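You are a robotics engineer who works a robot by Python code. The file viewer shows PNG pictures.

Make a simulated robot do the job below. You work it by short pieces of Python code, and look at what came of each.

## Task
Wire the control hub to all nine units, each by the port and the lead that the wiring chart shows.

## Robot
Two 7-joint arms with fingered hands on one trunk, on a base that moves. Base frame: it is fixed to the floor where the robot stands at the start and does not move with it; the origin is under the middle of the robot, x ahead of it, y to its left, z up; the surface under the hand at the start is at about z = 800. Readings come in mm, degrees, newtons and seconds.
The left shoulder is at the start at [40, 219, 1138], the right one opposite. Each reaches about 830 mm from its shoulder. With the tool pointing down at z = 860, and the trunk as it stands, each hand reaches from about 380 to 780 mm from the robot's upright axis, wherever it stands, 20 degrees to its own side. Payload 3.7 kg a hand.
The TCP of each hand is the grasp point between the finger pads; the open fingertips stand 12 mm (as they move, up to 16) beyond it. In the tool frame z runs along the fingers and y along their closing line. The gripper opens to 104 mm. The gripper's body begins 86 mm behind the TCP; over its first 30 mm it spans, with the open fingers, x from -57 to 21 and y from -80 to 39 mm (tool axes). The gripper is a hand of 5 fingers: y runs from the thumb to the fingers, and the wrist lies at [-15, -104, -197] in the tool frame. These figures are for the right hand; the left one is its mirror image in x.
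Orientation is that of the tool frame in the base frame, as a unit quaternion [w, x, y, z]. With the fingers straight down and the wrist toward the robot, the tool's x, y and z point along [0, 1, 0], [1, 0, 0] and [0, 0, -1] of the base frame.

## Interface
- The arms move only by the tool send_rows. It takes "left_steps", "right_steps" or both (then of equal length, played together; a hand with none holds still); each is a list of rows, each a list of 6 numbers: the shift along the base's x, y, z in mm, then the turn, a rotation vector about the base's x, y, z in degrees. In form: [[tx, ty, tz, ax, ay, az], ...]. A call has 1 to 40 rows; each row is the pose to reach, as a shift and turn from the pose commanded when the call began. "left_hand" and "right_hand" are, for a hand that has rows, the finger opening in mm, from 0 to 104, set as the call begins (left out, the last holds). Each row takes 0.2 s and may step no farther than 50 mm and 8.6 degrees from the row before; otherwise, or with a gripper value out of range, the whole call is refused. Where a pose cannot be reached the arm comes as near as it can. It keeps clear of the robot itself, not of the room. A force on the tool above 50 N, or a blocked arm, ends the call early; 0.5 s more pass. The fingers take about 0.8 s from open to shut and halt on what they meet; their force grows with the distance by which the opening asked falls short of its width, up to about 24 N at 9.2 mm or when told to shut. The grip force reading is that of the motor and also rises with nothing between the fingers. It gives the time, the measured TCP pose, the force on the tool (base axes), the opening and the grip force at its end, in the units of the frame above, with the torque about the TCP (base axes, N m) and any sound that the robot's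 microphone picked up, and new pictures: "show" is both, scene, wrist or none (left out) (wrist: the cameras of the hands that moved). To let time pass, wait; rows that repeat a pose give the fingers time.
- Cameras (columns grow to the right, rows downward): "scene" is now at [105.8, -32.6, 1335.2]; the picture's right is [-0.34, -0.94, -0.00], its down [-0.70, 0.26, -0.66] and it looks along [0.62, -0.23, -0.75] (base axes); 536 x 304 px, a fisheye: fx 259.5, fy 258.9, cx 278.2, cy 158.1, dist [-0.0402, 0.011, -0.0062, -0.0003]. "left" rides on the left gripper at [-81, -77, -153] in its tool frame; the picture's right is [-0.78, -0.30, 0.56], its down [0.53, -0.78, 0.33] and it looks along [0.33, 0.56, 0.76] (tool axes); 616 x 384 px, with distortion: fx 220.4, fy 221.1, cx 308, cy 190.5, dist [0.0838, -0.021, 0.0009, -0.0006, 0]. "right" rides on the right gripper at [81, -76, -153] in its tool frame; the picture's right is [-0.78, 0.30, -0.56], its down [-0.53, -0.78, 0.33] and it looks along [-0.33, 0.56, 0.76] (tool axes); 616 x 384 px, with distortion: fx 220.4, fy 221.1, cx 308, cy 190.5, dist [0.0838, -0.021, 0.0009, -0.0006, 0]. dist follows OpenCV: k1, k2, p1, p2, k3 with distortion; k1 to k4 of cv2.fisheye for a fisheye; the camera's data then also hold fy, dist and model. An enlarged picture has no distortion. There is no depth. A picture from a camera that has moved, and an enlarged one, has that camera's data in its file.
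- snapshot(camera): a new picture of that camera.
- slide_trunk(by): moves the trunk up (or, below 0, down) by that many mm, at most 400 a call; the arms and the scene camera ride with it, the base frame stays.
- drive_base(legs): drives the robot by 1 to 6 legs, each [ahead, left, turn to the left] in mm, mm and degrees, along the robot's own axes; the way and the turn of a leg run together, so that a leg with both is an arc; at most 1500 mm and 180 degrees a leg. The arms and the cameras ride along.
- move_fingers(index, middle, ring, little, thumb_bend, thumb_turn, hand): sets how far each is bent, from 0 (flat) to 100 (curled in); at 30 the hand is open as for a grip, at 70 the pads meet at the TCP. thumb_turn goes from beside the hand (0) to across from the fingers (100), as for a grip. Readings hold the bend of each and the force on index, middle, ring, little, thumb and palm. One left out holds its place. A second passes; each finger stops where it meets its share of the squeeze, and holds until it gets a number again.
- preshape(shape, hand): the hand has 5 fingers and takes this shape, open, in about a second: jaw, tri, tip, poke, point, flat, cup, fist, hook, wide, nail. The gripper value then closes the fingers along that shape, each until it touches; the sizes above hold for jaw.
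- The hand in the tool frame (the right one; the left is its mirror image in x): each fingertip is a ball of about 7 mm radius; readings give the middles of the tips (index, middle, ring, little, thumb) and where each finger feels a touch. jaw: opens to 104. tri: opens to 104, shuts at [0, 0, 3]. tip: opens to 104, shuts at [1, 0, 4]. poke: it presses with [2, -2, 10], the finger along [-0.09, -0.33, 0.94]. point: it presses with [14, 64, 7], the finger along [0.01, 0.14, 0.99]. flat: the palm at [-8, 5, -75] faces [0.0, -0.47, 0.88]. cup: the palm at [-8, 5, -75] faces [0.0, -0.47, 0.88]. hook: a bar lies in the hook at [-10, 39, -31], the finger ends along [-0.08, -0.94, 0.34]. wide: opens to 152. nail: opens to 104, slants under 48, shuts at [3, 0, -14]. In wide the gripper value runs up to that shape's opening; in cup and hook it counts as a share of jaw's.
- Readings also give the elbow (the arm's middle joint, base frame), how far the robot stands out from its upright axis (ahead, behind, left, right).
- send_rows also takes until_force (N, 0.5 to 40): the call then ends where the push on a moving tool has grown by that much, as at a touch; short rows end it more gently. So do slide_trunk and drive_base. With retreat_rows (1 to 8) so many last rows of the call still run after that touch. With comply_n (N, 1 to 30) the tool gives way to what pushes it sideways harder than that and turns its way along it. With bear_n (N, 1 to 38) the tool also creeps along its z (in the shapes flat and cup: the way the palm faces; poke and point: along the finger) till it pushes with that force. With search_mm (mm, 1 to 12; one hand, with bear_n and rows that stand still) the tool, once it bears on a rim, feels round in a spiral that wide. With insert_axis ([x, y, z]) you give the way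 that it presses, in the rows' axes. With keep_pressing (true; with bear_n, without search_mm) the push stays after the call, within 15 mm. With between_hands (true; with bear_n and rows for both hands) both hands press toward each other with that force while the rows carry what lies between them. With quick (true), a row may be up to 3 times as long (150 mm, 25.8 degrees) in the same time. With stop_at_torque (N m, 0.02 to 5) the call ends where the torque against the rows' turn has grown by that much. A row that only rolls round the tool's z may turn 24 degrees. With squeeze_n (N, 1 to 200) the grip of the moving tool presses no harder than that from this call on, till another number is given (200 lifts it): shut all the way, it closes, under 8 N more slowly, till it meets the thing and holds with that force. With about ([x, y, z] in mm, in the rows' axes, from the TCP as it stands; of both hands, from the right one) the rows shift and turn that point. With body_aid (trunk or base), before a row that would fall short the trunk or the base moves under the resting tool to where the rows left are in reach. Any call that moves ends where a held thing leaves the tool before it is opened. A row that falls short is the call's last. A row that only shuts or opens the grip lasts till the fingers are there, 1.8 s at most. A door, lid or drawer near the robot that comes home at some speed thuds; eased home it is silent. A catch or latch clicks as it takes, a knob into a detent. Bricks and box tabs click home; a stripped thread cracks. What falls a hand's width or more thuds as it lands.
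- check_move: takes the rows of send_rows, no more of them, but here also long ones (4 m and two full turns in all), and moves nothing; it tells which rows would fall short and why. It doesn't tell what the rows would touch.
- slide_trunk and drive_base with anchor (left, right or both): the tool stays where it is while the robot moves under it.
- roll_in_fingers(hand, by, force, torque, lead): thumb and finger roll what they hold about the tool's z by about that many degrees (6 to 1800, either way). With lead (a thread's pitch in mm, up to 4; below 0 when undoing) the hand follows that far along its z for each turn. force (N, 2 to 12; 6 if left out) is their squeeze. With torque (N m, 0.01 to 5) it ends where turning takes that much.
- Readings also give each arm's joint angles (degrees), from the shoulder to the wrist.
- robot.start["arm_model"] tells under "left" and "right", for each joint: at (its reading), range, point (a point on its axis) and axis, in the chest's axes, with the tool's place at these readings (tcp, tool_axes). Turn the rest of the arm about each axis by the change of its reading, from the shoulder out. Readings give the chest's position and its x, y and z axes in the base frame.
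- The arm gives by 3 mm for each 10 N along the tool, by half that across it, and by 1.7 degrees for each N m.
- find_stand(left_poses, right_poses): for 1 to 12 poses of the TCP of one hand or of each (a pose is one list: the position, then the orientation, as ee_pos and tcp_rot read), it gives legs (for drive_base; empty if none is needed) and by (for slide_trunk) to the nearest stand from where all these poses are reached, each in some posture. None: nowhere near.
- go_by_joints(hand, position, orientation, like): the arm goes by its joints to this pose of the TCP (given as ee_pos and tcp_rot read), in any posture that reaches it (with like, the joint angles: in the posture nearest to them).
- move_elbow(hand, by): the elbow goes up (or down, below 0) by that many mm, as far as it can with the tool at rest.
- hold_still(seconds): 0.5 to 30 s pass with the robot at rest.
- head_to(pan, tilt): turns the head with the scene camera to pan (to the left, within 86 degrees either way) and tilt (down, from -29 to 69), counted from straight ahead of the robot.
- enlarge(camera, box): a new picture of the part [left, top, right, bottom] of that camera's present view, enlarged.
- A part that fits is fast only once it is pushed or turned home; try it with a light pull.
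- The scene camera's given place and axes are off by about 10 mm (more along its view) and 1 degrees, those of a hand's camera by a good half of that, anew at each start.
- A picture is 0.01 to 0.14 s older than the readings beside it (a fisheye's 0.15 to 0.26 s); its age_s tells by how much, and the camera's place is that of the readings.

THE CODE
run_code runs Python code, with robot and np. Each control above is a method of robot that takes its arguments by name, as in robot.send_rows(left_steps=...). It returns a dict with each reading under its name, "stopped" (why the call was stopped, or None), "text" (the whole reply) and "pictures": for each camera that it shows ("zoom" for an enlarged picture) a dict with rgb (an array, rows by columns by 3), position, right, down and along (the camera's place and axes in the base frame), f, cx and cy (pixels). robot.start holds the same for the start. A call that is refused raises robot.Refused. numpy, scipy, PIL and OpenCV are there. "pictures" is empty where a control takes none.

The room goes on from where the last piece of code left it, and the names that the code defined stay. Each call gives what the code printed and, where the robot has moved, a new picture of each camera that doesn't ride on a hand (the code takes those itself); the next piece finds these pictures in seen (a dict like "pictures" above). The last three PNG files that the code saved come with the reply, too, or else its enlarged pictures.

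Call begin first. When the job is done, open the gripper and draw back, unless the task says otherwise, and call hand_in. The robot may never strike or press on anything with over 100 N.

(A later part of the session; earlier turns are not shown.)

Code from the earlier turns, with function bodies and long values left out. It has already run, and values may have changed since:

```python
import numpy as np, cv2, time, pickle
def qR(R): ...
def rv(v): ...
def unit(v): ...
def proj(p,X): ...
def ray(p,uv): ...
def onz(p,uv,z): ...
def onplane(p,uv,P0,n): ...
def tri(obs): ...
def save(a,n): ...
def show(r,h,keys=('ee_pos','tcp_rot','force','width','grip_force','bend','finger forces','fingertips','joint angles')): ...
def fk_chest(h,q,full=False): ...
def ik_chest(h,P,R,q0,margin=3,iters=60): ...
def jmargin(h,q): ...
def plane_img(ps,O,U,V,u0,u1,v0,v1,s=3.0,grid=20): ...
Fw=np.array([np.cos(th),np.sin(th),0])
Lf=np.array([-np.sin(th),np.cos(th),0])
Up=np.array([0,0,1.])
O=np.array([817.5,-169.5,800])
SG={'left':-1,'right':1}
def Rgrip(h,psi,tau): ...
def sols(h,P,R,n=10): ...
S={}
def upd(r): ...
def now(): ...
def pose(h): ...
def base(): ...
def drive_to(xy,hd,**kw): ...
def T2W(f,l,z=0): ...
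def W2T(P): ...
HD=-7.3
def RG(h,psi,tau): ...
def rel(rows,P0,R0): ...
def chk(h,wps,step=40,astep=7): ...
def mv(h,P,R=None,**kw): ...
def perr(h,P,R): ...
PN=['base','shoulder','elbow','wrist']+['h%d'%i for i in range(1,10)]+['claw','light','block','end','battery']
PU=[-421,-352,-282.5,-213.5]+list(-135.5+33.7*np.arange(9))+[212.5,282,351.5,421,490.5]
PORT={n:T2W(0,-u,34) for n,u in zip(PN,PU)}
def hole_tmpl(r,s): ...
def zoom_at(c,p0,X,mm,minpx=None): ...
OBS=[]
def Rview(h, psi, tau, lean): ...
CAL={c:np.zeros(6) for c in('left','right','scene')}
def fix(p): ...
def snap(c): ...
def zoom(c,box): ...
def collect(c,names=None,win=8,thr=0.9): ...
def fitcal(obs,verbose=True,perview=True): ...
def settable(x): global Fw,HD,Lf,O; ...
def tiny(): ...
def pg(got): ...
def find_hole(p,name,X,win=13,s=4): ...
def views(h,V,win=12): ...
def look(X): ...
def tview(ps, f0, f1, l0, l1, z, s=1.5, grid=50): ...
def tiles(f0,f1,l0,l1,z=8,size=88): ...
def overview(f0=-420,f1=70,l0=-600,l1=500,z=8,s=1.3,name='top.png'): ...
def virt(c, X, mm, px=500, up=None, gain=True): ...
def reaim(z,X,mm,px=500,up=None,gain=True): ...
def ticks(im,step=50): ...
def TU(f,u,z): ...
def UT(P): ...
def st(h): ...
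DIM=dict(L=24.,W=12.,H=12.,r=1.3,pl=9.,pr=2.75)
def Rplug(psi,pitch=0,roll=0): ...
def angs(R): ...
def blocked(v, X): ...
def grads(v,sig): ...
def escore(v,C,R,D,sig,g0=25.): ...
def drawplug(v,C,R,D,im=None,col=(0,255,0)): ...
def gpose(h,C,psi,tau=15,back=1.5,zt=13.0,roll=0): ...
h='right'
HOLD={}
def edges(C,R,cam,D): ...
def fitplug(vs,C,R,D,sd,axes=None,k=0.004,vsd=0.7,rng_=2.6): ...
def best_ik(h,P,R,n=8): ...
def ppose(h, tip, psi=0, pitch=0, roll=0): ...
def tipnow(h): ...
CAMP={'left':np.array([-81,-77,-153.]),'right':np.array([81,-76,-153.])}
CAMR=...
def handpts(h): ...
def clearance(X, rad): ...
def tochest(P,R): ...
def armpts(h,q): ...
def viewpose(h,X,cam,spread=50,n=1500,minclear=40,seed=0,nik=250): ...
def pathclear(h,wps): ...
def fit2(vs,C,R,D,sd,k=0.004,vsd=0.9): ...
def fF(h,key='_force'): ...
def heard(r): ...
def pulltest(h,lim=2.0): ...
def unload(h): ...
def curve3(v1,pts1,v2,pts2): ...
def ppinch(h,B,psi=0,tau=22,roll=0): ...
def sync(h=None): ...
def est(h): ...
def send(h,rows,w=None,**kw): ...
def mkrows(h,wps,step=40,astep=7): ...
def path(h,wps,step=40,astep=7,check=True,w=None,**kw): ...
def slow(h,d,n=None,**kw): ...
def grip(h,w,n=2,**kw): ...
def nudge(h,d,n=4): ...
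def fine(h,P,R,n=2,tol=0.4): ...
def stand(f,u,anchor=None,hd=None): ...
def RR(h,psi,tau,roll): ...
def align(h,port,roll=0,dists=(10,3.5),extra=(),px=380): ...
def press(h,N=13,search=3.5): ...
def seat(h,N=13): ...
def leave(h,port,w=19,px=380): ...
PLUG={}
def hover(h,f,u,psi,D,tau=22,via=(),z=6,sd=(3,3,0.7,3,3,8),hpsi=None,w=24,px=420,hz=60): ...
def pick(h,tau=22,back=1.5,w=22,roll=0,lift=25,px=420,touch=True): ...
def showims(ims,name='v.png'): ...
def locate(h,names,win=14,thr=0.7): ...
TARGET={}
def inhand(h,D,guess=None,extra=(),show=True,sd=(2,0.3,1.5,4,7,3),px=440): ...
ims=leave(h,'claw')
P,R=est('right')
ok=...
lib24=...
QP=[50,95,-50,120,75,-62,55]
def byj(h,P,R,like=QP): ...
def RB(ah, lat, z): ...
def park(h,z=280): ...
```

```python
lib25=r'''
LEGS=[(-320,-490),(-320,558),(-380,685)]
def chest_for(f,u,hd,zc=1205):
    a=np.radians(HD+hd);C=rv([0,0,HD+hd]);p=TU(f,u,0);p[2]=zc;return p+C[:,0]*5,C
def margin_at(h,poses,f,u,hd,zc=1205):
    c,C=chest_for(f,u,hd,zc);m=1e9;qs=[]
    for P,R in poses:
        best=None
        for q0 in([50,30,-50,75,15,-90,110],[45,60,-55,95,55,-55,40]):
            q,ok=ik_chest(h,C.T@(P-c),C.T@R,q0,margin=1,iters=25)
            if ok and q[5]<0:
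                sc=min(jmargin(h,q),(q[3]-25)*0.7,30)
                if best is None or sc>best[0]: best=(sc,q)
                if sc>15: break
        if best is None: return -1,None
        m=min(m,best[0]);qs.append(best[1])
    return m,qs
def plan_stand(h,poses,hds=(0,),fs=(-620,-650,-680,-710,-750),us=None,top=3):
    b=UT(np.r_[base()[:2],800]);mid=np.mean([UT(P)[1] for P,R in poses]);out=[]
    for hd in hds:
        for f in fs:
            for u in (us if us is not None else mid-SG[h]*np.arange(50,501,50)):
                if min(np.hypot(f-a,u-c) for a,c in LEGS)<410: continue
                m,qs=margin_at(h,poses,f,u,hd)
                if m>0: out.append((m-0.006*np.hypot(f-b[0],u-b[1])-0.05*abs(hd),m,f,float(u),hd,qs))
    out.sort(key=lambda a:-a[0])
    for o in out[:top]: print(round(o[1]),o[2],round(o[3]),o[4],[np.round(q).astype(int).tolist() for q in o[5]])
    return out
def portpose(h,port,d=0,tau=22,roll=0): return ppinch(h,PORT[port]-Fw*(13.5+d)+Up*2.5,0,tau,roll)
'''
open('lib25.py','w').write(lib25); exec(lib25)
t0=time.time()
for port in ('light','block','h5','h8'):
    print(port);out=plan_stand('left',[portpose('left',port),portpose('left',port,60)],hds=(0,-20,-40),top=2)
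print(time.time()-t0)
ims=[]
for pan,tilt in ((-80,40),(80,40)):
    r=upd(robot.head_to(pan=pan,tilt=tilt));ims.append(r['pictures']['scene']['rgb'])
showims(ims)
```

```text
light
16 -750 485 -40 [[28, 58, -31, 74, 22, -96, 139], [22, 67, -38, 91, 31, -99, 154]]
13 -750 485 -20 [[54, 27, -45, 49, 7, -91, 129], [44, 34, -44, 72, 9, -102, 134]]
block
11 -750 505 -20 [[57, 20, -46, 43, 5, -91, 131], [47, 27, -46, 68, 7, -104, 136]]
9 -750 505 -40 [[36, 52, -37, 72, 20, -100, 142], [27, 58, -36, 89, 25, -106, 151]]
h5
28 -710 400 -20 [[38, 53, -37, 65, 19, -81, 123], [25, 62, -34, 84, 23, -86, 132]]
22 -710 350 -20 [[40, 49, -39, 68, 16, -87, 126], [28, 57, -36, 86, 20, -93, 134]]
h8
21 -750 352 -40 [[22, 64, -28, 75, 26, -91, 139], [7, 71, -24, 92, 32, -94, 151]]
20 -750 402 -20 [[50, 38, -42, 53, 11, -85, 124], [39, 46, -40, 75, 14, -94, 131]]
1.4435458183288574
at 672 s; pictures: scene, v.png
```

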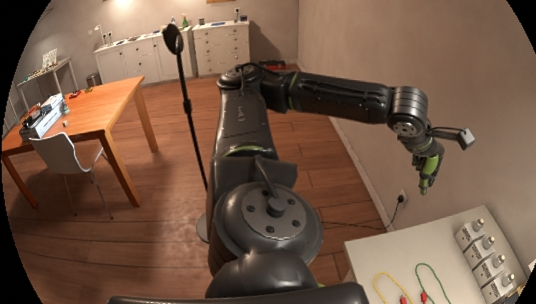

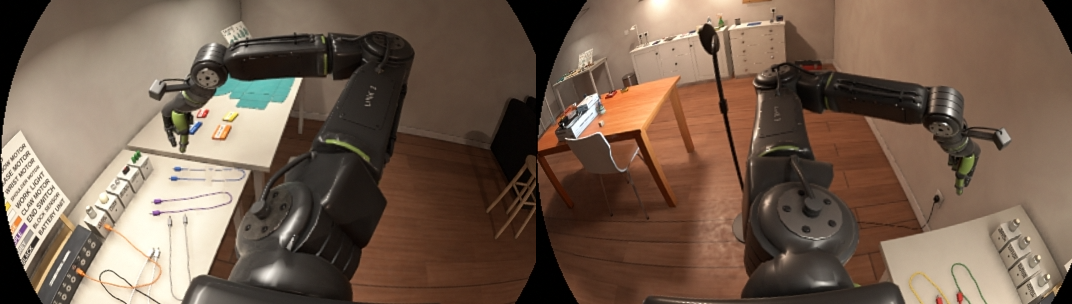

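```python
p=snap('scene')
for uv in ((197,228),(208,232),(205,212),(205,243)): print(uv,UT(onz(p,uv,10)))
foot=onz(p,(211,226),10)
n=unit(np.r_[(foot-p['position'])[:2],0])
for uv in ((204,185),(188,105),(173,38)): print(uv,UT(onplane(p,uv,foot,n)))
z=zoom('scene',[150,150,270,270])
```

```text
(197, 228) [-1017.45 -1212.43  -790.34]
(208, 232) [ -938.85 -1174.3   -790.34]
(205, 212) [ -967.62 -1348.88  -790.34]
(205, 243) [ -956.4  -1087.94  -790.34]
(204, 185) [ -886.51 -1232.78  -407.42]
(188, 105) [ -872.09 -1237.22    97.45]
(173, 38) [ -887.1  -1232.6    417.76]
at 672 s; pictures: 1325_zoom.png
```

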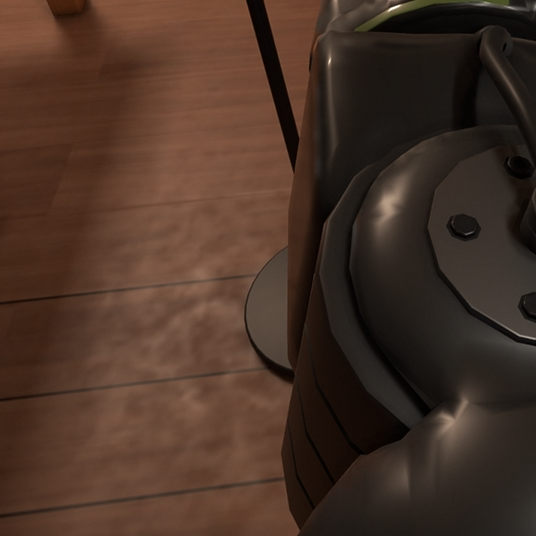

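```python
h='left'
pk=gpose(h,TU(-200,207,6),-85,22)
out=plan_stand(h,[pk,portpose(h,'light'),portpose(h,'light',50)],hds=(-20,-30,-40),fs=(-720,-750,-780),us=(400,450,500,550),top=3)
park('left');st('left')
r=drive_to(TU(-760,-110,0),HD);sync()
r=drive_to(TU(-760,480,0),HD);sync()
stand(-755,480,hd=HD-30)
r=upd(robot.slide_trunk(by=1210-S['chest position'][2]));sync()
look(TU(-170,200,0))
ims=hover(h,-208,210,-75,DIM,via=[(TU(-250,120,200),RG(h,-80,15))],sd=(2.5,2.5,0.7,3,3,5),px=560)
showims(ims)
```

```text
17 -780 500 -30 [[41, 96, -92, 96, -22, -6, 152], [48, 40, -40, 52, 12, -89, 129], [39, 46, -38, 72, 15, -98, 135]]
17 -780 500 -40 [[82, 113, -130, 98, 0, -3, 123], [34, 56, -32, 65, 20, -91, 134], [22, 61, -29, 81, 24, -97, 143]]
15 -750 500 -20 [[8, 87, -48, 99, 37, -13, 84], [53, 28, -45, 50, 8, -90, 128], [45, 35, -43, 70, 10, -100, 133]]
left fuz [-296.16 -595.28  279.66] F [0.1, -0.3, 0.5] w 21.3 gf 0.2 ff [0.1, 0.0, 0.0, 0.1, 0.0, 0.1] q [ 65 114 -58 121  87 -57  43]
base [-757.26  482.16] -29.9
plug at [-211.11  207.05    5.51] [-76.17   0.1   -3.05] [0.63] clear (56, 756)
left fuz [-214.01  186.84   74.36] F [-0.1, 0.0, 0.4] w 26.0 gf 0.0 ff [0.0, 0.0, 0.1, 0.1, 0.0, 0.1] q [  83  111 -118  115   33  -25   93]
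at 687 s; pictures: scene, v.png
```

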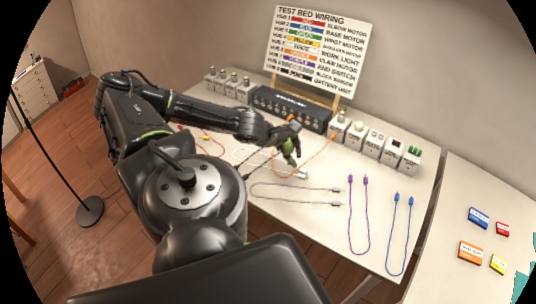

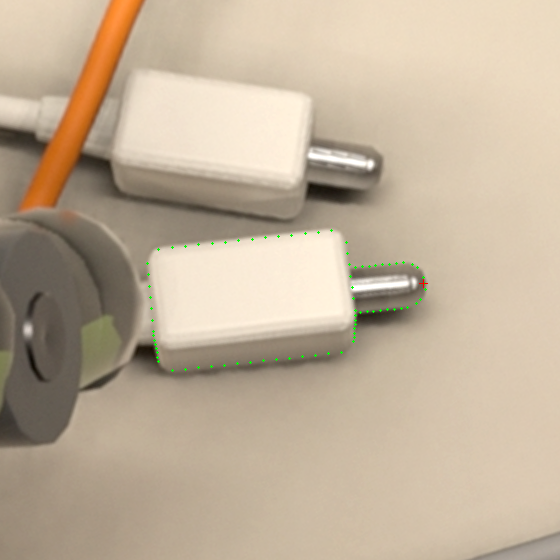

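```python
def RR(h,psi,tau,roll): return rv(Rplug(psi)[:,0]*roll)@RG(h,psi,tau)
C,Rp,D=PLUG[h]
R=RR(h,-80,8,25);grip(h,3,n=3);th_=np.array(S[h+'_fingertips'][4]);print(S[h+'_fingertips'])
B=C+Rp[:,0]*2+Up*13
P=B-R@th_
print(chk(h,[(P+Up*20,R),(P,R),(P-Lf*45,R)]))
mv(h,P+Up*20,R,step=12,astep=4);mv(h,P+Up*4,R,step=5)
r=slow(h,[0,0,-8],n=10,until_force=2.5);print(r['stopped'],UT(pose(h)[0]+pose(h)[1]@th_),fF(h),S[h+'_finger forces'])
ims=[virt(h,C,40,420)['rgb']]
d=-Lf*42-Fw*4
r=send(h,[np.r_[d*(i+1)/14,0,0,0] for i in range(14)],bear_n=2.5,insert_axis=[0,0,-1]);print(r['stopped'],UT(pose(h)[0]+pose(h)[1]@th_),fF(h))
slow(h,Up*25,n=5);mv(h,est(h)[0]+Up*30+Lf*30,R,step=15);now()
ims.append(virt(h,C-Lf*25,50,420)['rgb']);showims(ims)
```

```text
[[-0.9, 8.9, 3.3], [9.4, -3.7, -47.2], [25.1, -7.5, -55.2], [35.0, -8.0, -62.5], [0.0, -9.5, 3.9]]
every row is in reach
stopped in row 5 (left hand): the force on the tool changed by as much as was asked; the commanded pose now lies on the row's line, as far along as the tool got [-210.13  208.03   21.22] [ 0.3 -0.   0.8] [0.1, 0.0, 0.1, 0.0, 1.0, 0.0]
None [-213.45  249.33   14.52] [-0.1  0.3  0.6]
at 700 s; pictures: scene, v.png
```

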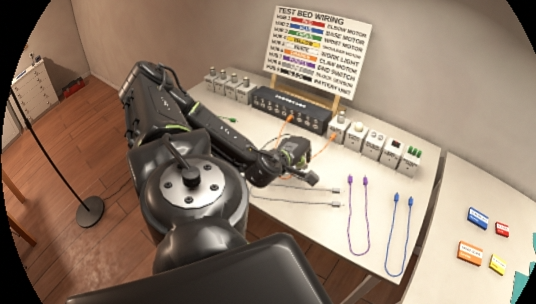

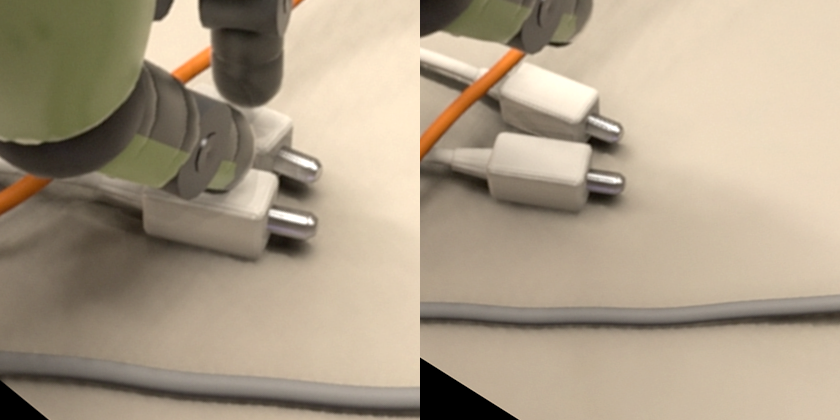

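```python
R=RG(h,-78,15);mv(h,TU(-205,170,75),R,step=20);now()
v=virt(h,TU(-200,205,6),40,560)
Cn,Rn,sc=fitplug([v],TU(-211,207,6),Rplug(-76),DIM,[1.5,1.5,0.5,3,3,4]);print(UT(Cn),angs(Rn),sc)
Cf,Rf,sc=fitplug([v],TU(-189,202,6),Rplug(-88),DIM,[1.8,1.8,0.5,3,3,4]);print(UT(Cf),angs(Rf),sc)
print('tips',UT(Cn+Rn[:,0]*21),UT(Cf+Rf[:,0]*21))
save(drawplug(v,Cf,Rf,DIM,im=drawplug(v,Cn,Rn,DIM)),'v.png')
```

```text
[-210.68  207.56    5.74] [-74.87   0.03  -2.15] [0.61]
[-190.45  198.84    5.75] [-91.34  -2.73  -3.56] [0.62]
tips [-205.2   227.83    5.75] [-190.94  219.81    4.75]
at 702 s; pictures: scene, v.png
```

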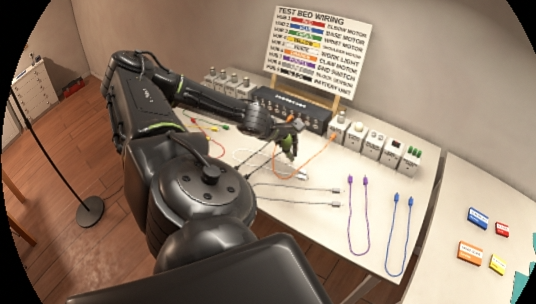

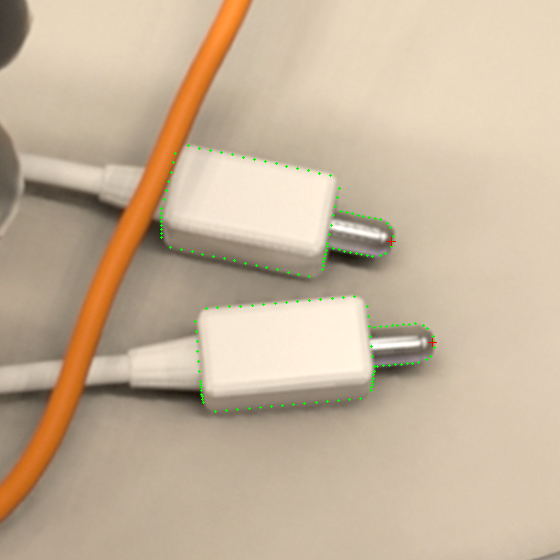

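```python
a=Rn[:,0];B=Cn+a*17.5;B[2]=O[2]+9.3
P,R=ppinch(h,B,-76,12)
mv(h,P+a*14+Up*25,R,w=10,step=15);mv(h,P+a*14+Up*3,R,step=5)
r=slow(h,[0,0,-5],n=7,until_force=2.5);print(UT(pose(h)[0]),r['stopped'] is not None)
slow(h,Up*0.6,n=1)
r=slow(h,-a*14,n=7,until_force=3);print(r['stopped'])
ims=[virt(h,Cn+a*10,35,400)['rgb']]
r=grip(h,0,n=5,squeeze_n=8);print(S[h+'_width'],S[h+'_finger forces'])
r=slow(h,-Lf*42+Fw*2+Up*2,n=10,until_force=4);print(r['stopped'])
ims.append(virt(h,Cn+a*30,45,400)['rgb'])
showims(ims)
```

```text
[-203.11  238.03   12.56] True
None
0.5 [3.9, 0.0, 0.0, 0.0, 4.7, 0.1]
stopped in row 4 (left hand): the held thing left the tool; the commanded pose is now the measured one
at 712 s; pictures: scene, v.png
```

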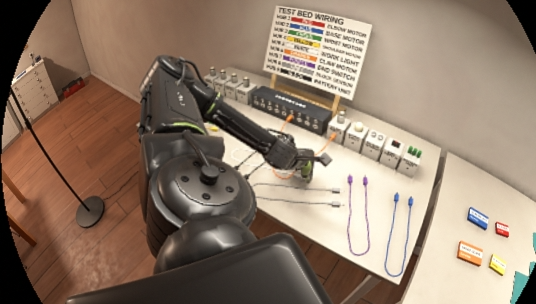

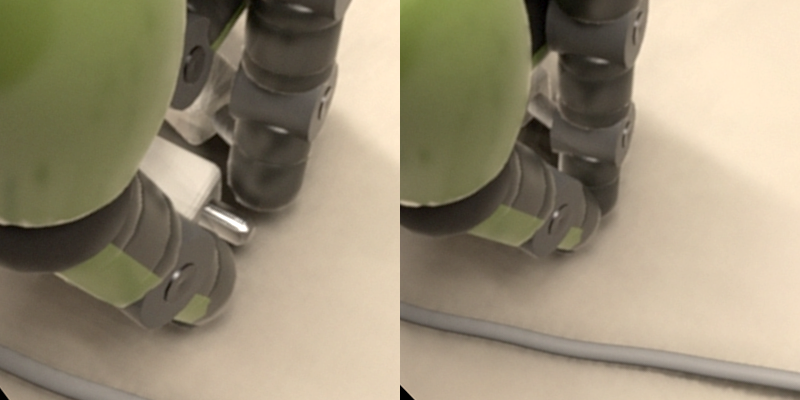

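```python
st(h);grip(h,10,n=2,squeeze_n=24);slow(h,Up*25,n=5)
R=RG(h,-78,15);mv(h,TU(-205,170,75),R,step=20,w=24);now()
v=virt(h,TU(-200,205,6),40,560)
Cn,Rn,sc=fitplug([v],Cn+Rn[:,0]*3,Rn,DIM,[3,2.5,0.5,3,3,5]);print(UT(Cn),angs(Rn),sc)
Cf,Rf,sc=fitplug([v],Cf,Rf,DIM,[2.5,2.5,0.5,3,3,7]);print(UT(Cf),angs(Rf),sc)
print('tips',UT(Cn+Rn[:,0]*21),UT(Cf+Rf[:,0]*21))
save(drawplug(v,Cf,Rf,DIM,im=drawplug(v,Cn,Rn,DIM)),'v.png')
```

```text
left fuz [-206.16  231.39   11.86] F [-0.4, -0.4, -0.6] w 0.1 gf 5.8 ff [0.0, 0.0, 0.0, 0.1, 0.0, 0.0] q [  64   93 -110  112   14  -39  118]
[-211.78  202.81    5.59] [-79.66   0.84  -3.32] [0.63]
[-190.3   194.66    6.14] [-91.61  -3.8   -6.04] [0.59]
tips [-208.01  223.47    5.9 ] [-190.89  215.6     4.75]
at 716 s; pictures: scene, v.png
```

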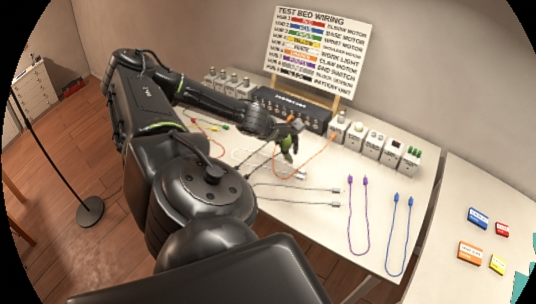

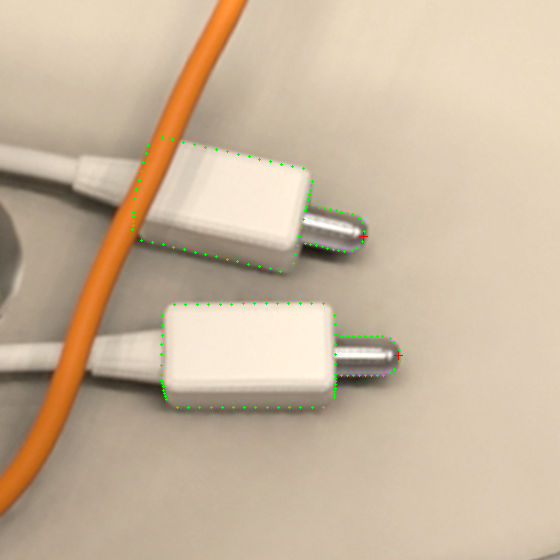

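```python
a=Rn[:,0];B=Cn+a*1;B[2]=O[2]+17.5
P,R=ppinch(h,B,-80,10)
mv(h,P+Up*20,R,w=4,step=15);mv(h,P+Up*4,R,step=5);print(S[h+'_width'])
r=slow(h,[0,0,-7],n=10,until_force=2.5);print(UT(pose(h)[0]),UT(P),r['stopped'] is not None,S[h+'_finger forces'])
ims=[virt(h,Cn,35,400)['rgb']]
d=-Fw*14-Lf*25
r=send(h,[np.r_[d*(i+1)/10,0,0,0] for i in range(10)],bear_n=2,insert_axis=[0,0,-1]);print(r['stopped'],UT(pose(h)[0]),fF(h))
slow(h,Up*25,n=5);R=RG(h,-78,15);mv(h,TU(-215,190,75),R,step=20,w=24);now()
ims.append(virt(h,TU(-205,215,6),45,400)['rgb']);showims(ims)
```

```text
4.5
[-213.07  202.73   21.66] [-211.7   203.2    20.95] True [2.3, 0.0, 0.0, 0.0, 0.0, 0.0]
None [-226.53  226.54   22.16] [ 1.  -1.3  3.8]
at 726 s; pictures: scene, v.png
```

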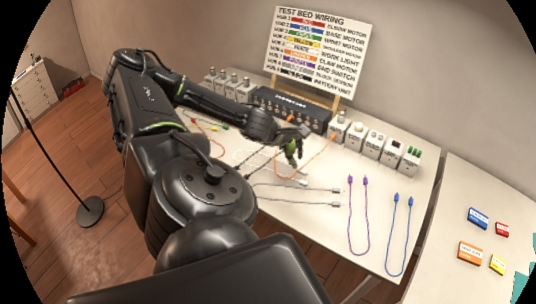

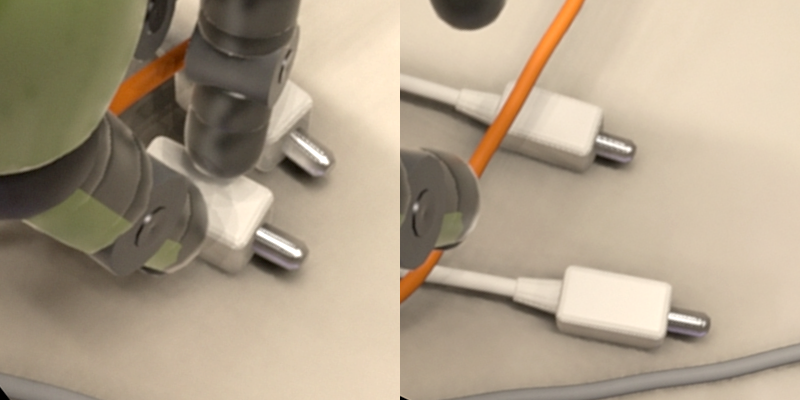

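```python
lib26=r'''
def saddle(h,C,Rp,d,fwd=0,hpsi=None,tau=10):
    B=C+Rp[:,0]*fwd;B[2]=C[2]+11.7
    P,R=ppinch(h,B,angs(Rp)[0] if hpsi is None else hpsi,tau)
    mv(h,P+Up*22,R,w=4,step=15);mv(h,P+Up*4,R,step=5)
    r=slow(h,[0,0,-7],n=10,until_force=2.5);print('saddle at',UT(pose(h)[0])-UT(P),r['stopped'] is not None,S[h+'_finger forces'])
    n=int(np.ceil(np.linalg.norm(d)/3))
    r=send(h,[np.r_[np.array(d)*(i+1)/n,0,0,0] for i in range(n)],bear_n=2,insert_axis=[0,0,-1]);print(r['stopped'],UT(pose(h)[0]),fF(h))
    slow(h,Up*25,n=5)
def inhand(h,D,guess=None,extra=(),show=True,sd=(2,0.3,1.5,4,7,3),px=440):
    P,R=pose(h);ft=np.array(S[h+'_fingertips']);mid=(ft[0]+ft[4])/2;n=unit(ft[0]-ft[4])
    if guess is None: guess=HOLD[h][:2]
    else: DEPTH[h]=[np.linalg.norm(np.array(guess[0])-CAMP[h]-CAMR[h]@CAL[h][:3])]
    c,r=guess;c=np.array(c,float)
    ny=n*np.sign(n@r[:,1]);ny=unit(ny+r[:,1]);a=unit(r[:,0]-ny*(ny@r[:,0]));r=np.array([a,ny,np.cross(a,ny)]).T
    c=c-ny*((c-mid)@ny)*0.6
    C0=P+R@c;R0=R@r
    vs=[virt(k,C0+R0[:,0]*9,31,px) for k in (h,)+tuple(extra)]
    C,Rr,sc,offs=fit2(vs,C0,R0,D,sd)
    cam=vs[0]['position'];d=np.linalg.norm(C-cam);DEPTH[h]+=[d]*(3 if extra else 1);dm=np.mean(DEPTH[h][-6:])
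    ims=[drawplug(v,C+([0]+offs)[i],Rr,D) for i,v in enumerate(vs)]
    C=cam+(C-cam)*dm/d
    HOLD[h]=(R.T@(C-P),R.T@Rr,D)
    print('in hand: pinch',np.round(Rr.T@(P+R@mid-C),1),'angles',np.round(angs(Rr),1),'tip',np.round(UT(C+Rr[:,0]*(12+D['pl'])),1),sc,'depth %+.1f'%(d-dm),offs if offs else '')
    if TARGET.get(h):
        X=PORT[TARGET[h]]
        for v,im in zip(vs,ims):
            for s in(3,6,9): cv2.circle(im,tuple(np.round(proj(v,X-Fw*s)).astype(int)),1,(0,0,255),-1)
            cv2.drawMarker(im,tuple(np.round(proj(v,X)).astype(int)),(0,0,255),cv2.MARKER_TILTED_CROSS,7,1)
    if show: save(np.hstack(ims),'v.png')
    return ims
DEPTH=globals().get('DEPTH',{})
'''
open('lib26.py','w').write(lib26); exec(lib26)
saddle(h,Cf,Rf,-Lf*35+Fw*14,fwd=6,hpsi=-88)
ims=hover(h,-178,229,-80,DIM,sd=(3,3,0.6,3,3,8),px=520)
showims(ims)
```

```text
saddle at [ 0.2  -0.63  1.27] True [0.8, 0.0, 0.0, 0.0, 0.3, 0.0]
None [-176.8   234.76   21.96] [-0.1 -0.3  3.2]
plug at [-179.64  229.33    5.23] [-85.13   1.42  -3.06] [0.62] clear (48, 798)
left fuz [-180.5   203.98   72.96] F [0.9, -0.3, 0.9] w 23.2 gf 0.1 ff [0.0, 0.1, 0.0, 0.0, 0.0, 0.0] q [  62  103 -101  108   34  -18   97]
at 737 s; pictures: scene, v.png
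```

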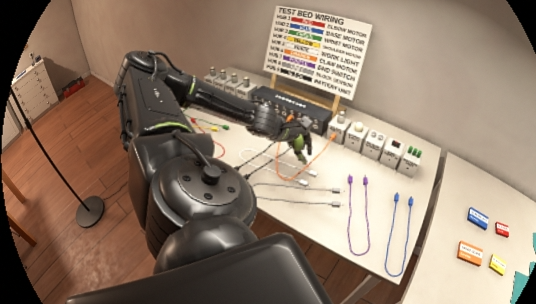

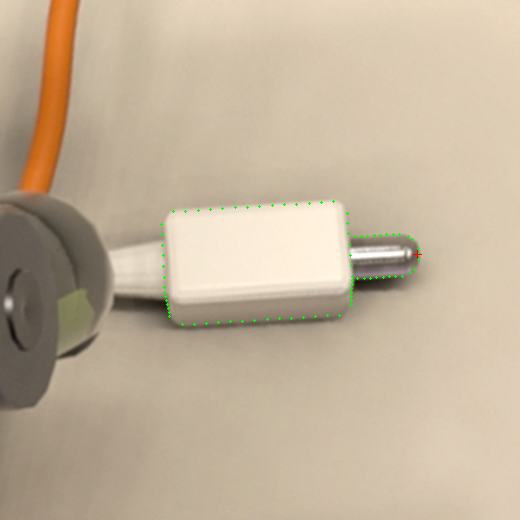

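```python
ims=pick(h,lift=10,px=380)
TARGET[h]='light'
P,R=ppose(h,PORT['light']-Fw*25+Up*3)
wps=[(TU(-165,280,35),RG(h,-75,22)),(TU(-100,335,55),RG(h,-40,22)),(TU(-62,320,55),RG(h,-15,22)),(P,R)]
print(chk(h,wps),pathclear(h,wps))
r=path(h,wps,step=10,astep=4,until_force=4);now();st(h)
out,_=locate(h,['light','claw','block'])
ims+=inhand(h,DIM,show=False,px=380,sd=(1.5,0.3,1.2,4,6,6))
showims(ims)
```

```text
down at z 13.1 [-0.6 -0.4  0.4]
width 7.1 [23.0, 0.0, 0.0, 0.0, 23.1, 0.0]
in hand: pinch [-3.3 -0.3  6.1] angles [-89.5  -1.7  -3.1] tip [-179.7  252.2   13. ] [0.58] depth +0.9 
every row is in reach (10, 715)
left fuz [-50.53 284.07  46.66] F [-0.3, -0.4, 0.0] w 6.8 gf 24.2 ff [22.8, 0.0, 0.1, 0.1, 22.5, 0.0] q [ 72  52 -97  71  48 -89 162]
holes {}
in hand: pinch [-1.6 -1.1  6.5] angles [ 4.8  2.3 -3. ] tip [-25.9 282.8  39. ] [0.61] depth -1.7
at 757 s; pictures: scene, v.png
```

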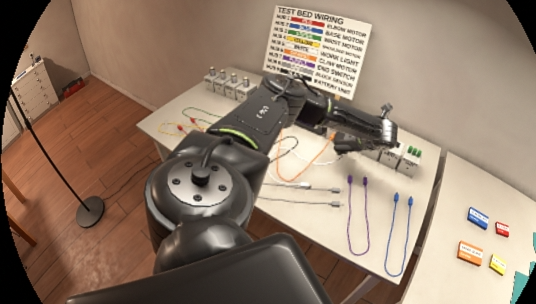

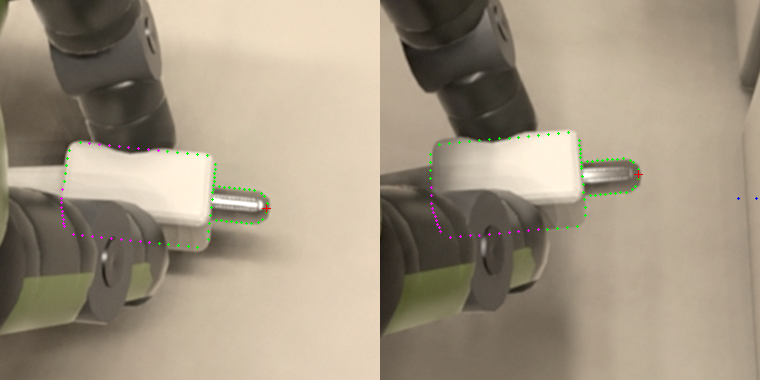

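```python
P,R=est(h)
mv(h,P-Fw*30,R,step=8)
r=upd(robot.move_elbow(hand=h,by=-70));sync(h);now();st(h);print(UT(S['left_elbow']))
out,ims=locate(h,['light','claw','h9','h8','block'])
got,_=collect(h,names=['light','h9','h8','h7','h5','h4'],win=12,thr=0.75);pg(got)
mv(h,P-Fw*55,R,step=8);now()
out,ims=locate(h,['light','claw','h9','h8','block'])
got,_=collect(h,names=['light','h9','h8','h7','h5','h4'],win=12,thr=0.75);pg(got)
CAL0={k:v.copy() for k,v in CAL.items()};PORT0=dict(PORT)
x=fitcal(OBS,perview=False);print(CAL0)
showims(ims)
```

```text
left fuz [-79.99 283.82  46.56] F [-0.1, -0.7, 0.2] w 6.8 gf 24.0 ff [22.6, 0.0, 0.1, 0.1, 22.5, 0.0] q [  49   54  -62   80   31 -101  155]
[-351.28  177.4   283.66]
holes {'light': [-3.3, -1.7], 'h9': [-3.2, -1.0], 'h8': [-3.1, -1.1], 'block': [-3.4, -2.0]}
[('light', [4.1, -7.8])]
holes {'light': [-2.9, -0.2], 'h9': [-3.0, 1.4], 'h8': [-3.0, 1.8], 'block': [-2.8, -1.0]}
[('light', [2.5, -5.7]), ('h9', [5.5, -6.0])]
left [-2.47  6.19  1.3  -0.49  0.2  -0.54] [0.42 0.42 0.4  0.07 0.06 0.05]
right [-2.26  5.95  5.8   0.16  0.61  0.12] [0.41 0.41 0.45 0.06 0.05 0.04]
scene [  3.37   0.87 -10.04   0.04  -1.56  -1.11] [0.83 1.83 0.76 0.14 0.08 0.07]
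h5 [ 821.52 -145.85  836.74   -5.69   34.  ] [0.3  0.28 0.37 0.05 0.02]
[-425.29 -355.23 -285.12 -215.08  214.96  284.88  354.84  424.71  494.59]
{'left': array([-2.41,  6.37,  2.95, -0.6 ,  0.19, -0.59]), 'right': array([-3.04,  6.49,  6.9 ,  0.24,  0.58,  0.07]), 'scene': array([ 2.39,  2.32, -8.71,  0.11, -1.53, -1.19])}
at 761 s; pictures: scene, v.png
```

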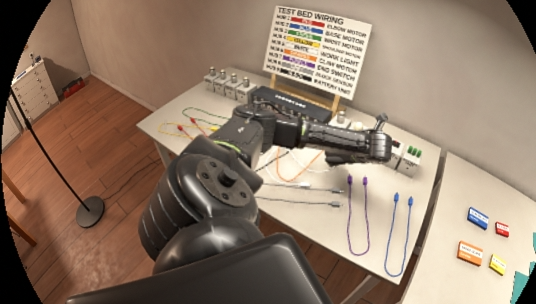

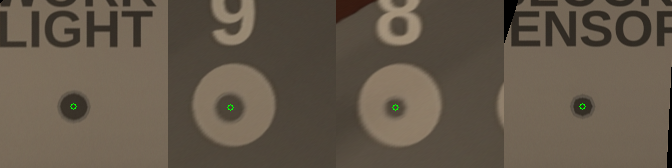

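```python
lib27=r'''
PORTN=dict(PORT);TZ=1.2
def aim(h,port,roll=0,stand=(95,55),via=()):
    # measure the holes from the plugging orientation and shift the map for this hand
    PORT.update(PORTN);TARGET[h]=port;i=PN.index(port);res=[];wts=[]
    names=[n for n in PN[max(0,i-3):i+4] if n not in DONE]
    for k,d in enumerate(stand):
        P,R=ppose(h,PORT[port]-Fw*d+Up*6,roll=roll)
        r=path(h,(list(via) if k==0 else [])+[(P,R)],step=12,astep=4,**({'until_force':5} if k==0 and via else {}))
        if r['stopped']: raise RuntimeError('stopped on the way')
        now();out,ims=locate(h,names)
        for n,e in out.items():
            if np.abs(e[:2]).max()<6: res.append(e[:2]);wts.append(1/(1+abs(PU[PN.index(n)]-PU[i])/50))
    if res:
        e=np.average(res,axis=0,weights=wts);print('shift',e)
        for n in PN: PORT[n]=PORTN[n]+Fw*e[0]-Lf*e[1]
    P,R=ppose(h,PORT[port]-Fw*24+Up*2,roll=roll);mv(h,P,R,step=8,astep=3);now();st(h)
    return inhand(h,HOLD[h][2],show=False,px=360,sd=(1.5,0.3,1.2,4,6,6))
DONE=globals().get('DONE',{'h6':'orange','claw':'orange'})
def insert(h,port,N=14):
    for k in range(4):
        sn,short=press(h,N=N,search=3.5 if k==0 else 2)
        if sn: return True
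        if short<-HOLD[h][2]['pl']+3.5: print('not in the hole');return False
        print('unload',unload(h))
    return False
'''
open('lib27.py','w').write(lib27); exec(lib27)
DEPTH[h]=[d-0.5 for d in DEPTH[h][:1]]
ims=inhand(h,DIM,show=False,px=360,sd=(2,0.4,2,4,6,6))
ims=aim(h,'light')
ims+=align(h,'light',dists=(11,3.5),px=360);st(h)
showims(ims)
```

```text
in hand: pinch [-2.5 -0.7  4.9] angles [ 3.9  2.5 -4.9] tip [-79.9 283.3  39.7] [0.64] depth +0.2 
holes {'h8': [-0.3, -0.2], 'h9': [-0.4, -0.2], 'light': [-0.7, -0.9], 'block': [-0.9, -1.5]}
holes {'h8': [-0.0, 1.0], 'h9': [-0.1, 1.1], 'light': [-0.1, 0.7], 'block': [-0.1, 0.3]}
shift [-0.37 -0.07]
left fuz [-51.29 284.54  46.16] F [-0.3, 0.5, 0.2] w 6.8 gf 23.8 ff [22.7, 0.0, 0.0, 0.0, 22.7, 0.0] q [ 51  51 -61  72  30 -96 146]
in hand: pinch [-1.  -1.1  4.3] angles [-1.  -0.7 -2.8] tip [-27.6 285.5  39.4] [0.58] depth -1.7 
in hand: pinch [-2.4  0.5  4. ] angles [-0.9 -0.  -3.3] tip [-11.4 286.3  37. ] [0.54] depth +1.4 
in hand: pinch [-2.9 -0.1  3.7] angles [ 0.3  0.3 -2.7] tip [ -5.5 284.9  36.6] [0.52] depth -0.4 
tip minus port [-3.04 -0.65  0.46]
left fuz [-31.21 283.29  42.16] F [-1.3, 1.2, -0.4] w 6.8 gf 23.7 ff [22.7, 0.0, 0.0, 0.0, 22.3, 0.0] q [ 53  47 -61  64  28 -94 145]
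at 770 s; pictures: scene, v.png
```

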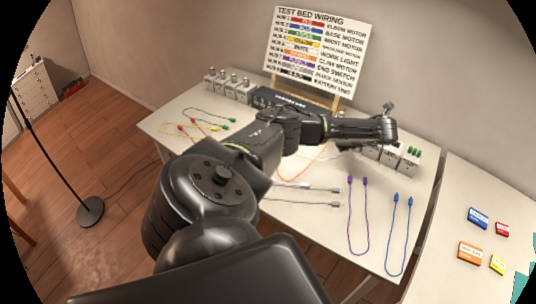

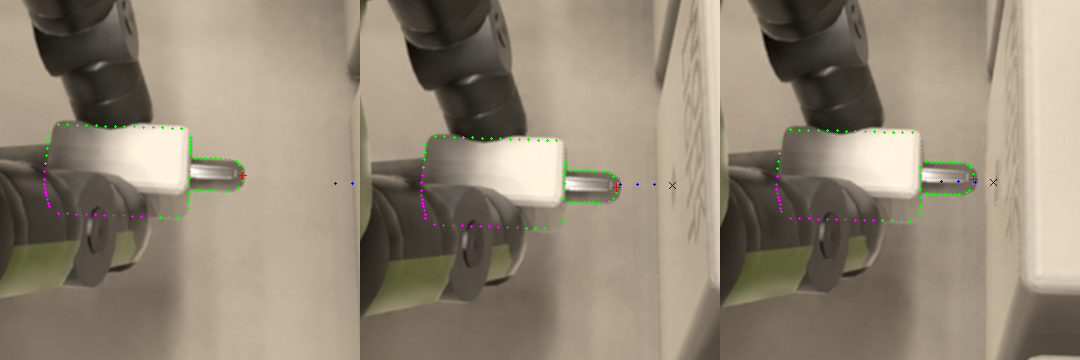

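```python
lib28=r'''
def press(h,N=13,search=3.5):
    D=HOLD[h][2];c,r_,_=HOLD[h];P,R=est(h);tip=P+R@(c+r_[:,0]*(12+D['pl']));gap=(PORT[TARGET[h]]-tip)@Fw;P0=UT(P);t0=S['time']
    r=send(h,[[0]*6]*5,bear_n=N,search_mm=search,insert_axis=Fw.tolist())
    d=UT(pose(h)[0])-P0
    print('press:',(r['stopped'] or '')[30:75],heard(r),'went',d,'of',round(gap+D['pl'],1),'F',fF(h),'t',round(S['time']-t0,1),'grip',S[h+'_finger forces'][0])
    return bool(heard(r)) and 'snap' in heard(r)[0],d[0]-gap-D['pl']
def finish(h,port,col,w=19):
    ok=insert(h,port);ims=[virt(h,PORT[port]-Fw*12,28,360)['rgb']]
    if ok and seat(h):
        ims+=leave(h,port,w=w,px=360);DONE[port]=col;TARGET[h]=None;print('DONE',len(DONE))
    else: print('NOT FINISHED')
    return ims
'''
open('lib28.py','w').write(lib28); exec(lib28)
ims=finish(h,'light','white');showims(ims)
```

```text
press:  [] went [11.55 -0.88  0.41] of 12.2 F [-5.9  0.4 -0.3] t 19.5 grip 22.1
unload [-1.7  0.9 -0.5]
press: it sank and bears again, or is held from two  ['heard: snap'] went [ 5.62 -0.79  0.11] of 3.2 F [-6.3  0.6  0.6] t 14.8 grip 21.5
home: None [-16.03 282.42  42.36] [-11.6  -0.4   1.4] []
pull [ 3.   0.5 -0.2] at [-17.44 283.36  41.16] []
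rest [-1.6  0.1 -0.4] [-15.13 283.33  41.66] []
seated? [0.99 0.35 0.04] [-2.3   2.5  -9.64] [0.36] []
DONE 3
at 826 s; pictures: scene, v.png
```

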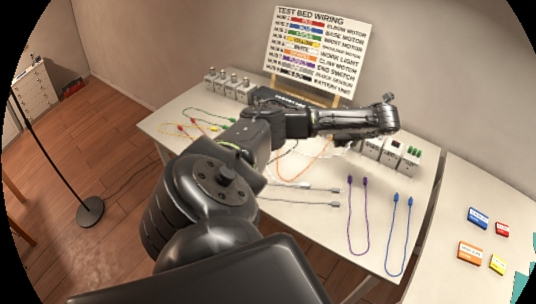

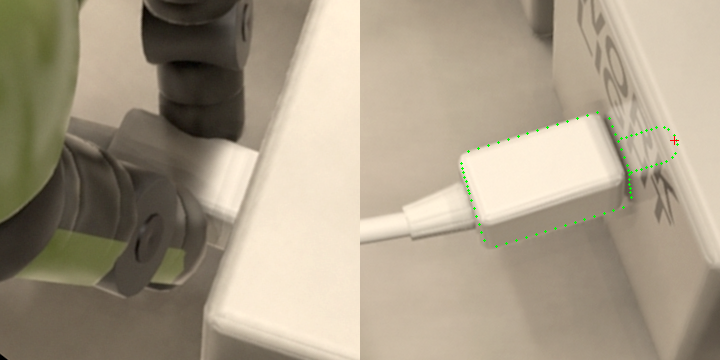

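```python
wps=[(TU(-140,240,160),RG(h,-25,20)),(TU(-280,-20,250),RG(h,-75,15))];print(chk(h,wps));path(h,wps);now();st(h)
look(TU(-190,200,0))
Z=overview(-380,30,-480,100,7,1.7)
```

```text
every row is in reach
left fuz [-280.69  -18.16  248.76] F [0.3, -0.3, 0.2] w 20.7 gf 0.1 ff [0.1, 0.0, 0.1, 0.0, 0.0, 0.1] q [  8 141 -88 100  52  33  97]
at 831 s; pictures: scene, top.png
```

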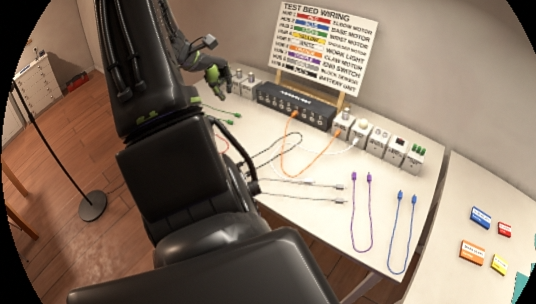

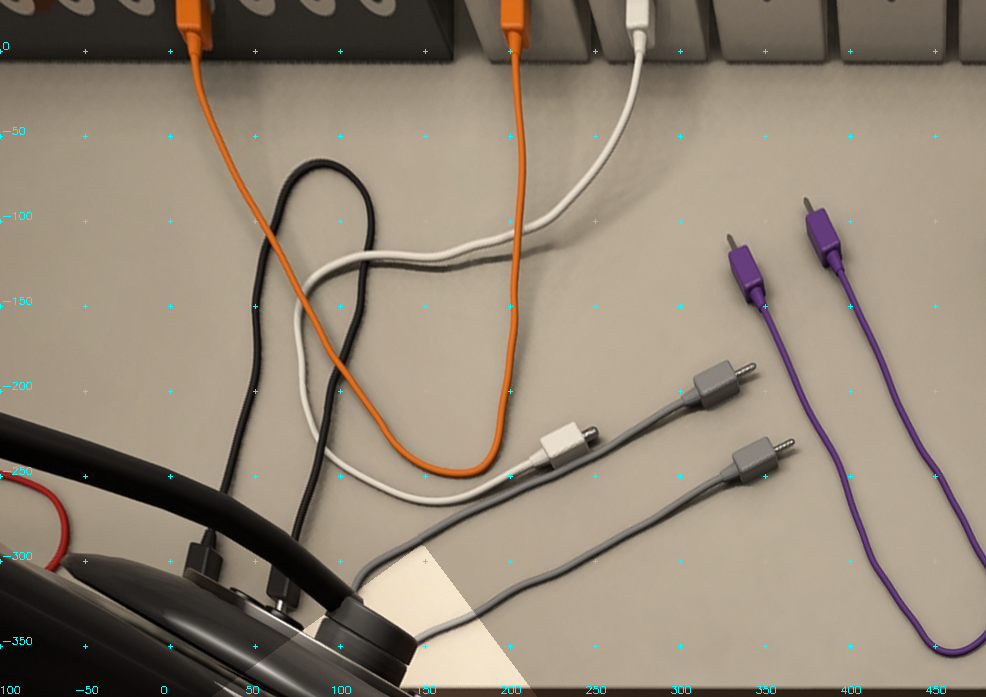

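```python
def margin_at(h,poses,f,u,hd,zc=1205):
    c,C=chest_for(f,u,hd,zc);m=1e9;qs=[]
    for P,R in poses:
        best=None
        for q0 in([50,30,-50,75,15,-90,110],[45,60,-55,95,55,-55,40],[60,45,-65,75,110,-70,-55]):
            q,ok=ik_chest(h,C.T@(P-c),C.T@R,q0,margin=1,iters=25)
            if ok and q[5]<0:
                sc=min(jmargin(h,q),(q[3]-25)*0.7,30,-q[5]-12)
                if best is None or sc>best[0]: best=(sc,q)
                if sc>15: break
        if best is None: return -1,None
        m=min(m,best[0]);qs.append(best[1])
    return m,qs
pR=gpose(h,TU(-311,68,7),-187,22);pR2=gpose(h,TU(-175,250,7),-70,22);pN=gpose(h,TU(-231,231,7),-65,22)
out=plan_stand(h,[pR,pR2,pN],hds=(0,-20,-40),fs=(-650,-700,-750,-800,-850),us=np.arange(0,500,50),top=4)
out=plan_stand(h,[pN,portpose(h,'h5'),portpose(h,'h5',80)],hds=(0,-20,-40),fs=(-650,-680,-710,-750),us=np.arange(150,500,50),top=3)
showims([reaim(min(Z,key=lambda z:np.linalg.norm(proj(z,X)-268)),X,45,400)['rgb'] for X in (TU(-237,92,5),TU(-135,100,8))])
```

```text
30 -700 300 0 [[51, 46, -67, 75, 108, -85, -70], [40, 27, -66, 98, 12, -69, 94], [34, 31, -66, 111, 5, -78, 102]]
30 -700 250 0 [[52, 42, -70, 78, 107, -81, -64], [42, 19, -68, 93, 9, -72, 96], [37, 23, -70, 106, 3, -82, 104]]
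30 -700 200 0 [[54, 37, -73, 79, 107, -77, -59], [44, 11, -71, 87, 7, -74, 98], [39, 15, -73, 100, 2, -84, 106]]
30 -750 250 -20 [[38, 64, -58, 83, 115, -75, -67], [35, 40, -57, 101, 11, -72, 103], [29, 43, -58, 113, 6, -81, 112]]
19 -680 350 0 [[30, 41, -63, 117, 6, -74, 101], [55, 22, -50, 52, 8, -84, 120], [43, 34, -48, 81, 9, -96, 126]]
19 -750 350 -20 [[19, 60, -51, 118, 9, -69, 113], [48, 43, -40, 53, 14, -81, 121], [32, 54, -37, 81, 19, -91, 131]]
19 -710 350 -20 [[15, 62, -53, 125, 5, -72, 119], [40, 49, -39, 69, 16, -87, 126], [24, 59, -35, 92, 21, -94, 136]]
at 831 s; pictures: v.png
```

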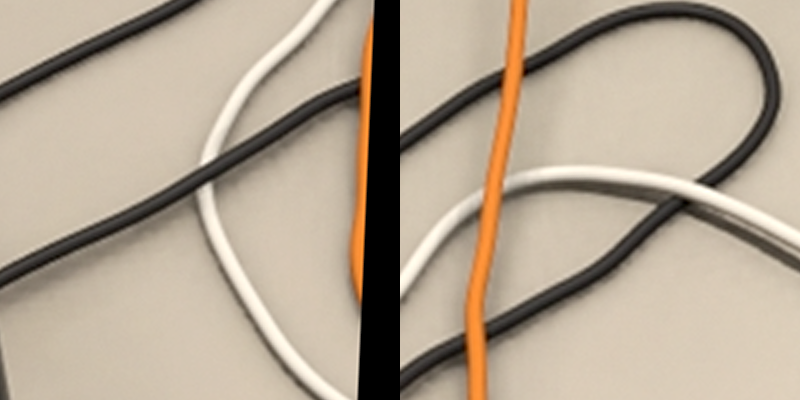

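```python
stand(-757,330);stand(-700,300)
R=RG(h,-150,15)
byj(h,TU(-290,40,220),R,like=[55,55,-67,90,100,-80,-30]);st(h)
look(TU(-250,100,0))
ims=hover(h,-311,68,-187,DIM,z=7,sd=(3,3,0.7,3,3,6),px=460)
showims(ims)
```

```text
base [-757.8   325.87] 0.4
base [-701.99  300.65] 0.4
left fuz [-289.14   39.53  221.26] F [0.0, 0.1, 0.3] w 20.7 gf 0.1 ff [0.0, 0.1, 0.0, 0.0, 0.0, 0.0] q [ 56  68 -48 103 110 -76 -26]
plug at [-313.34   66.27    6.69] [167.08   3.79  -2.62] [0.67] clear (56, 617)
left fuz [-287.31   70.7    71.36] F [0.2, 1.7, 0.6] w 23.5 gf 0.0 ff [0.0, 0.1, 0.0, 0.0, 0.0, 0.1] q [ 55  44 -62  74 108 -93 -66]
at 844 s; pictures: scene, v.png
```

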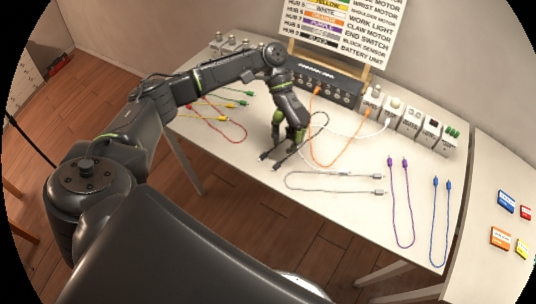

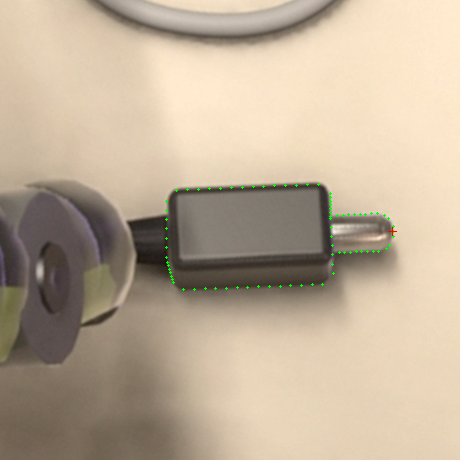

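```python
lib29=r'''
def plugpose(h,C,psi,pitch=0,roll=0):
    D=HOLD[h][2];return ppose(h,np.array(C)+Rplug(psi,pitch)[:,0]*(12+D['pl']),psi,pitch,roll)
def place(h,f,u,psi,w=22):
    P,R=plugpose(h,TU(f,u,7),psi)
    mv(h,P+Up*14,R,step=10,astep=4);mv(h,P+Up*3,R,step=4,until_force=4)
    r=slow(h,[0,0,-6],n=8,until_force=2.5);print('set down at',UT(pose(h)[0]),fF(h))
    slow(h,Up*0.6,n=1);grip(h,w,n=4);slow(h,Up*25,n=6)
'''
open('lib29.py','w').write(lib29); exec(lib29)
ims=pick(h,lift=25,px=380)
wps=[(TU(-295,110,70),RG(h,-170,22)),(TU(-240,190,70),RG(h,-120,22)),(TU(-180,238,50),RG(h,-75,22))]
print(chk(h,wps))
r=path(h,wps,step=12,astep=5,until_force=4);st(h)
place(h,-172,243,-72)
path(h,[(TU(-190,200,120),RG(h,-72,22)),(TU(-250,-100,250),RG(h,-70,15))]);now()
look(TU(-190,200,0))
Z=overview(-380,30,-420,80,7,1.7)
```

```text
down at z 12.2 [0.7 0.4 1. ]
width 7.9 [10.0, 0.1, 0.0, 0.1, 10.1, 0.0]
in hand: pinch [0.8 0.5 1.7] angles [166.8  -1.1   1. ] tip [-332.4   61.6   32. ] [0.66] depth +0.1 
every row is in reach
left fuz [-180.38  238.23   49.16] F [-0.8, 0.7, -0.7] w 9.7 gf 10.6 ff [10.2, 0.0, 0.1, 0.0, 10.2, 0.0] q [ 38  28 -57 103  17 -70  81]
set down at [-171.36  241.07   12.16] [-0.5 -0.9  1.2]
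at 876 s; pictures: scene, top.png
```

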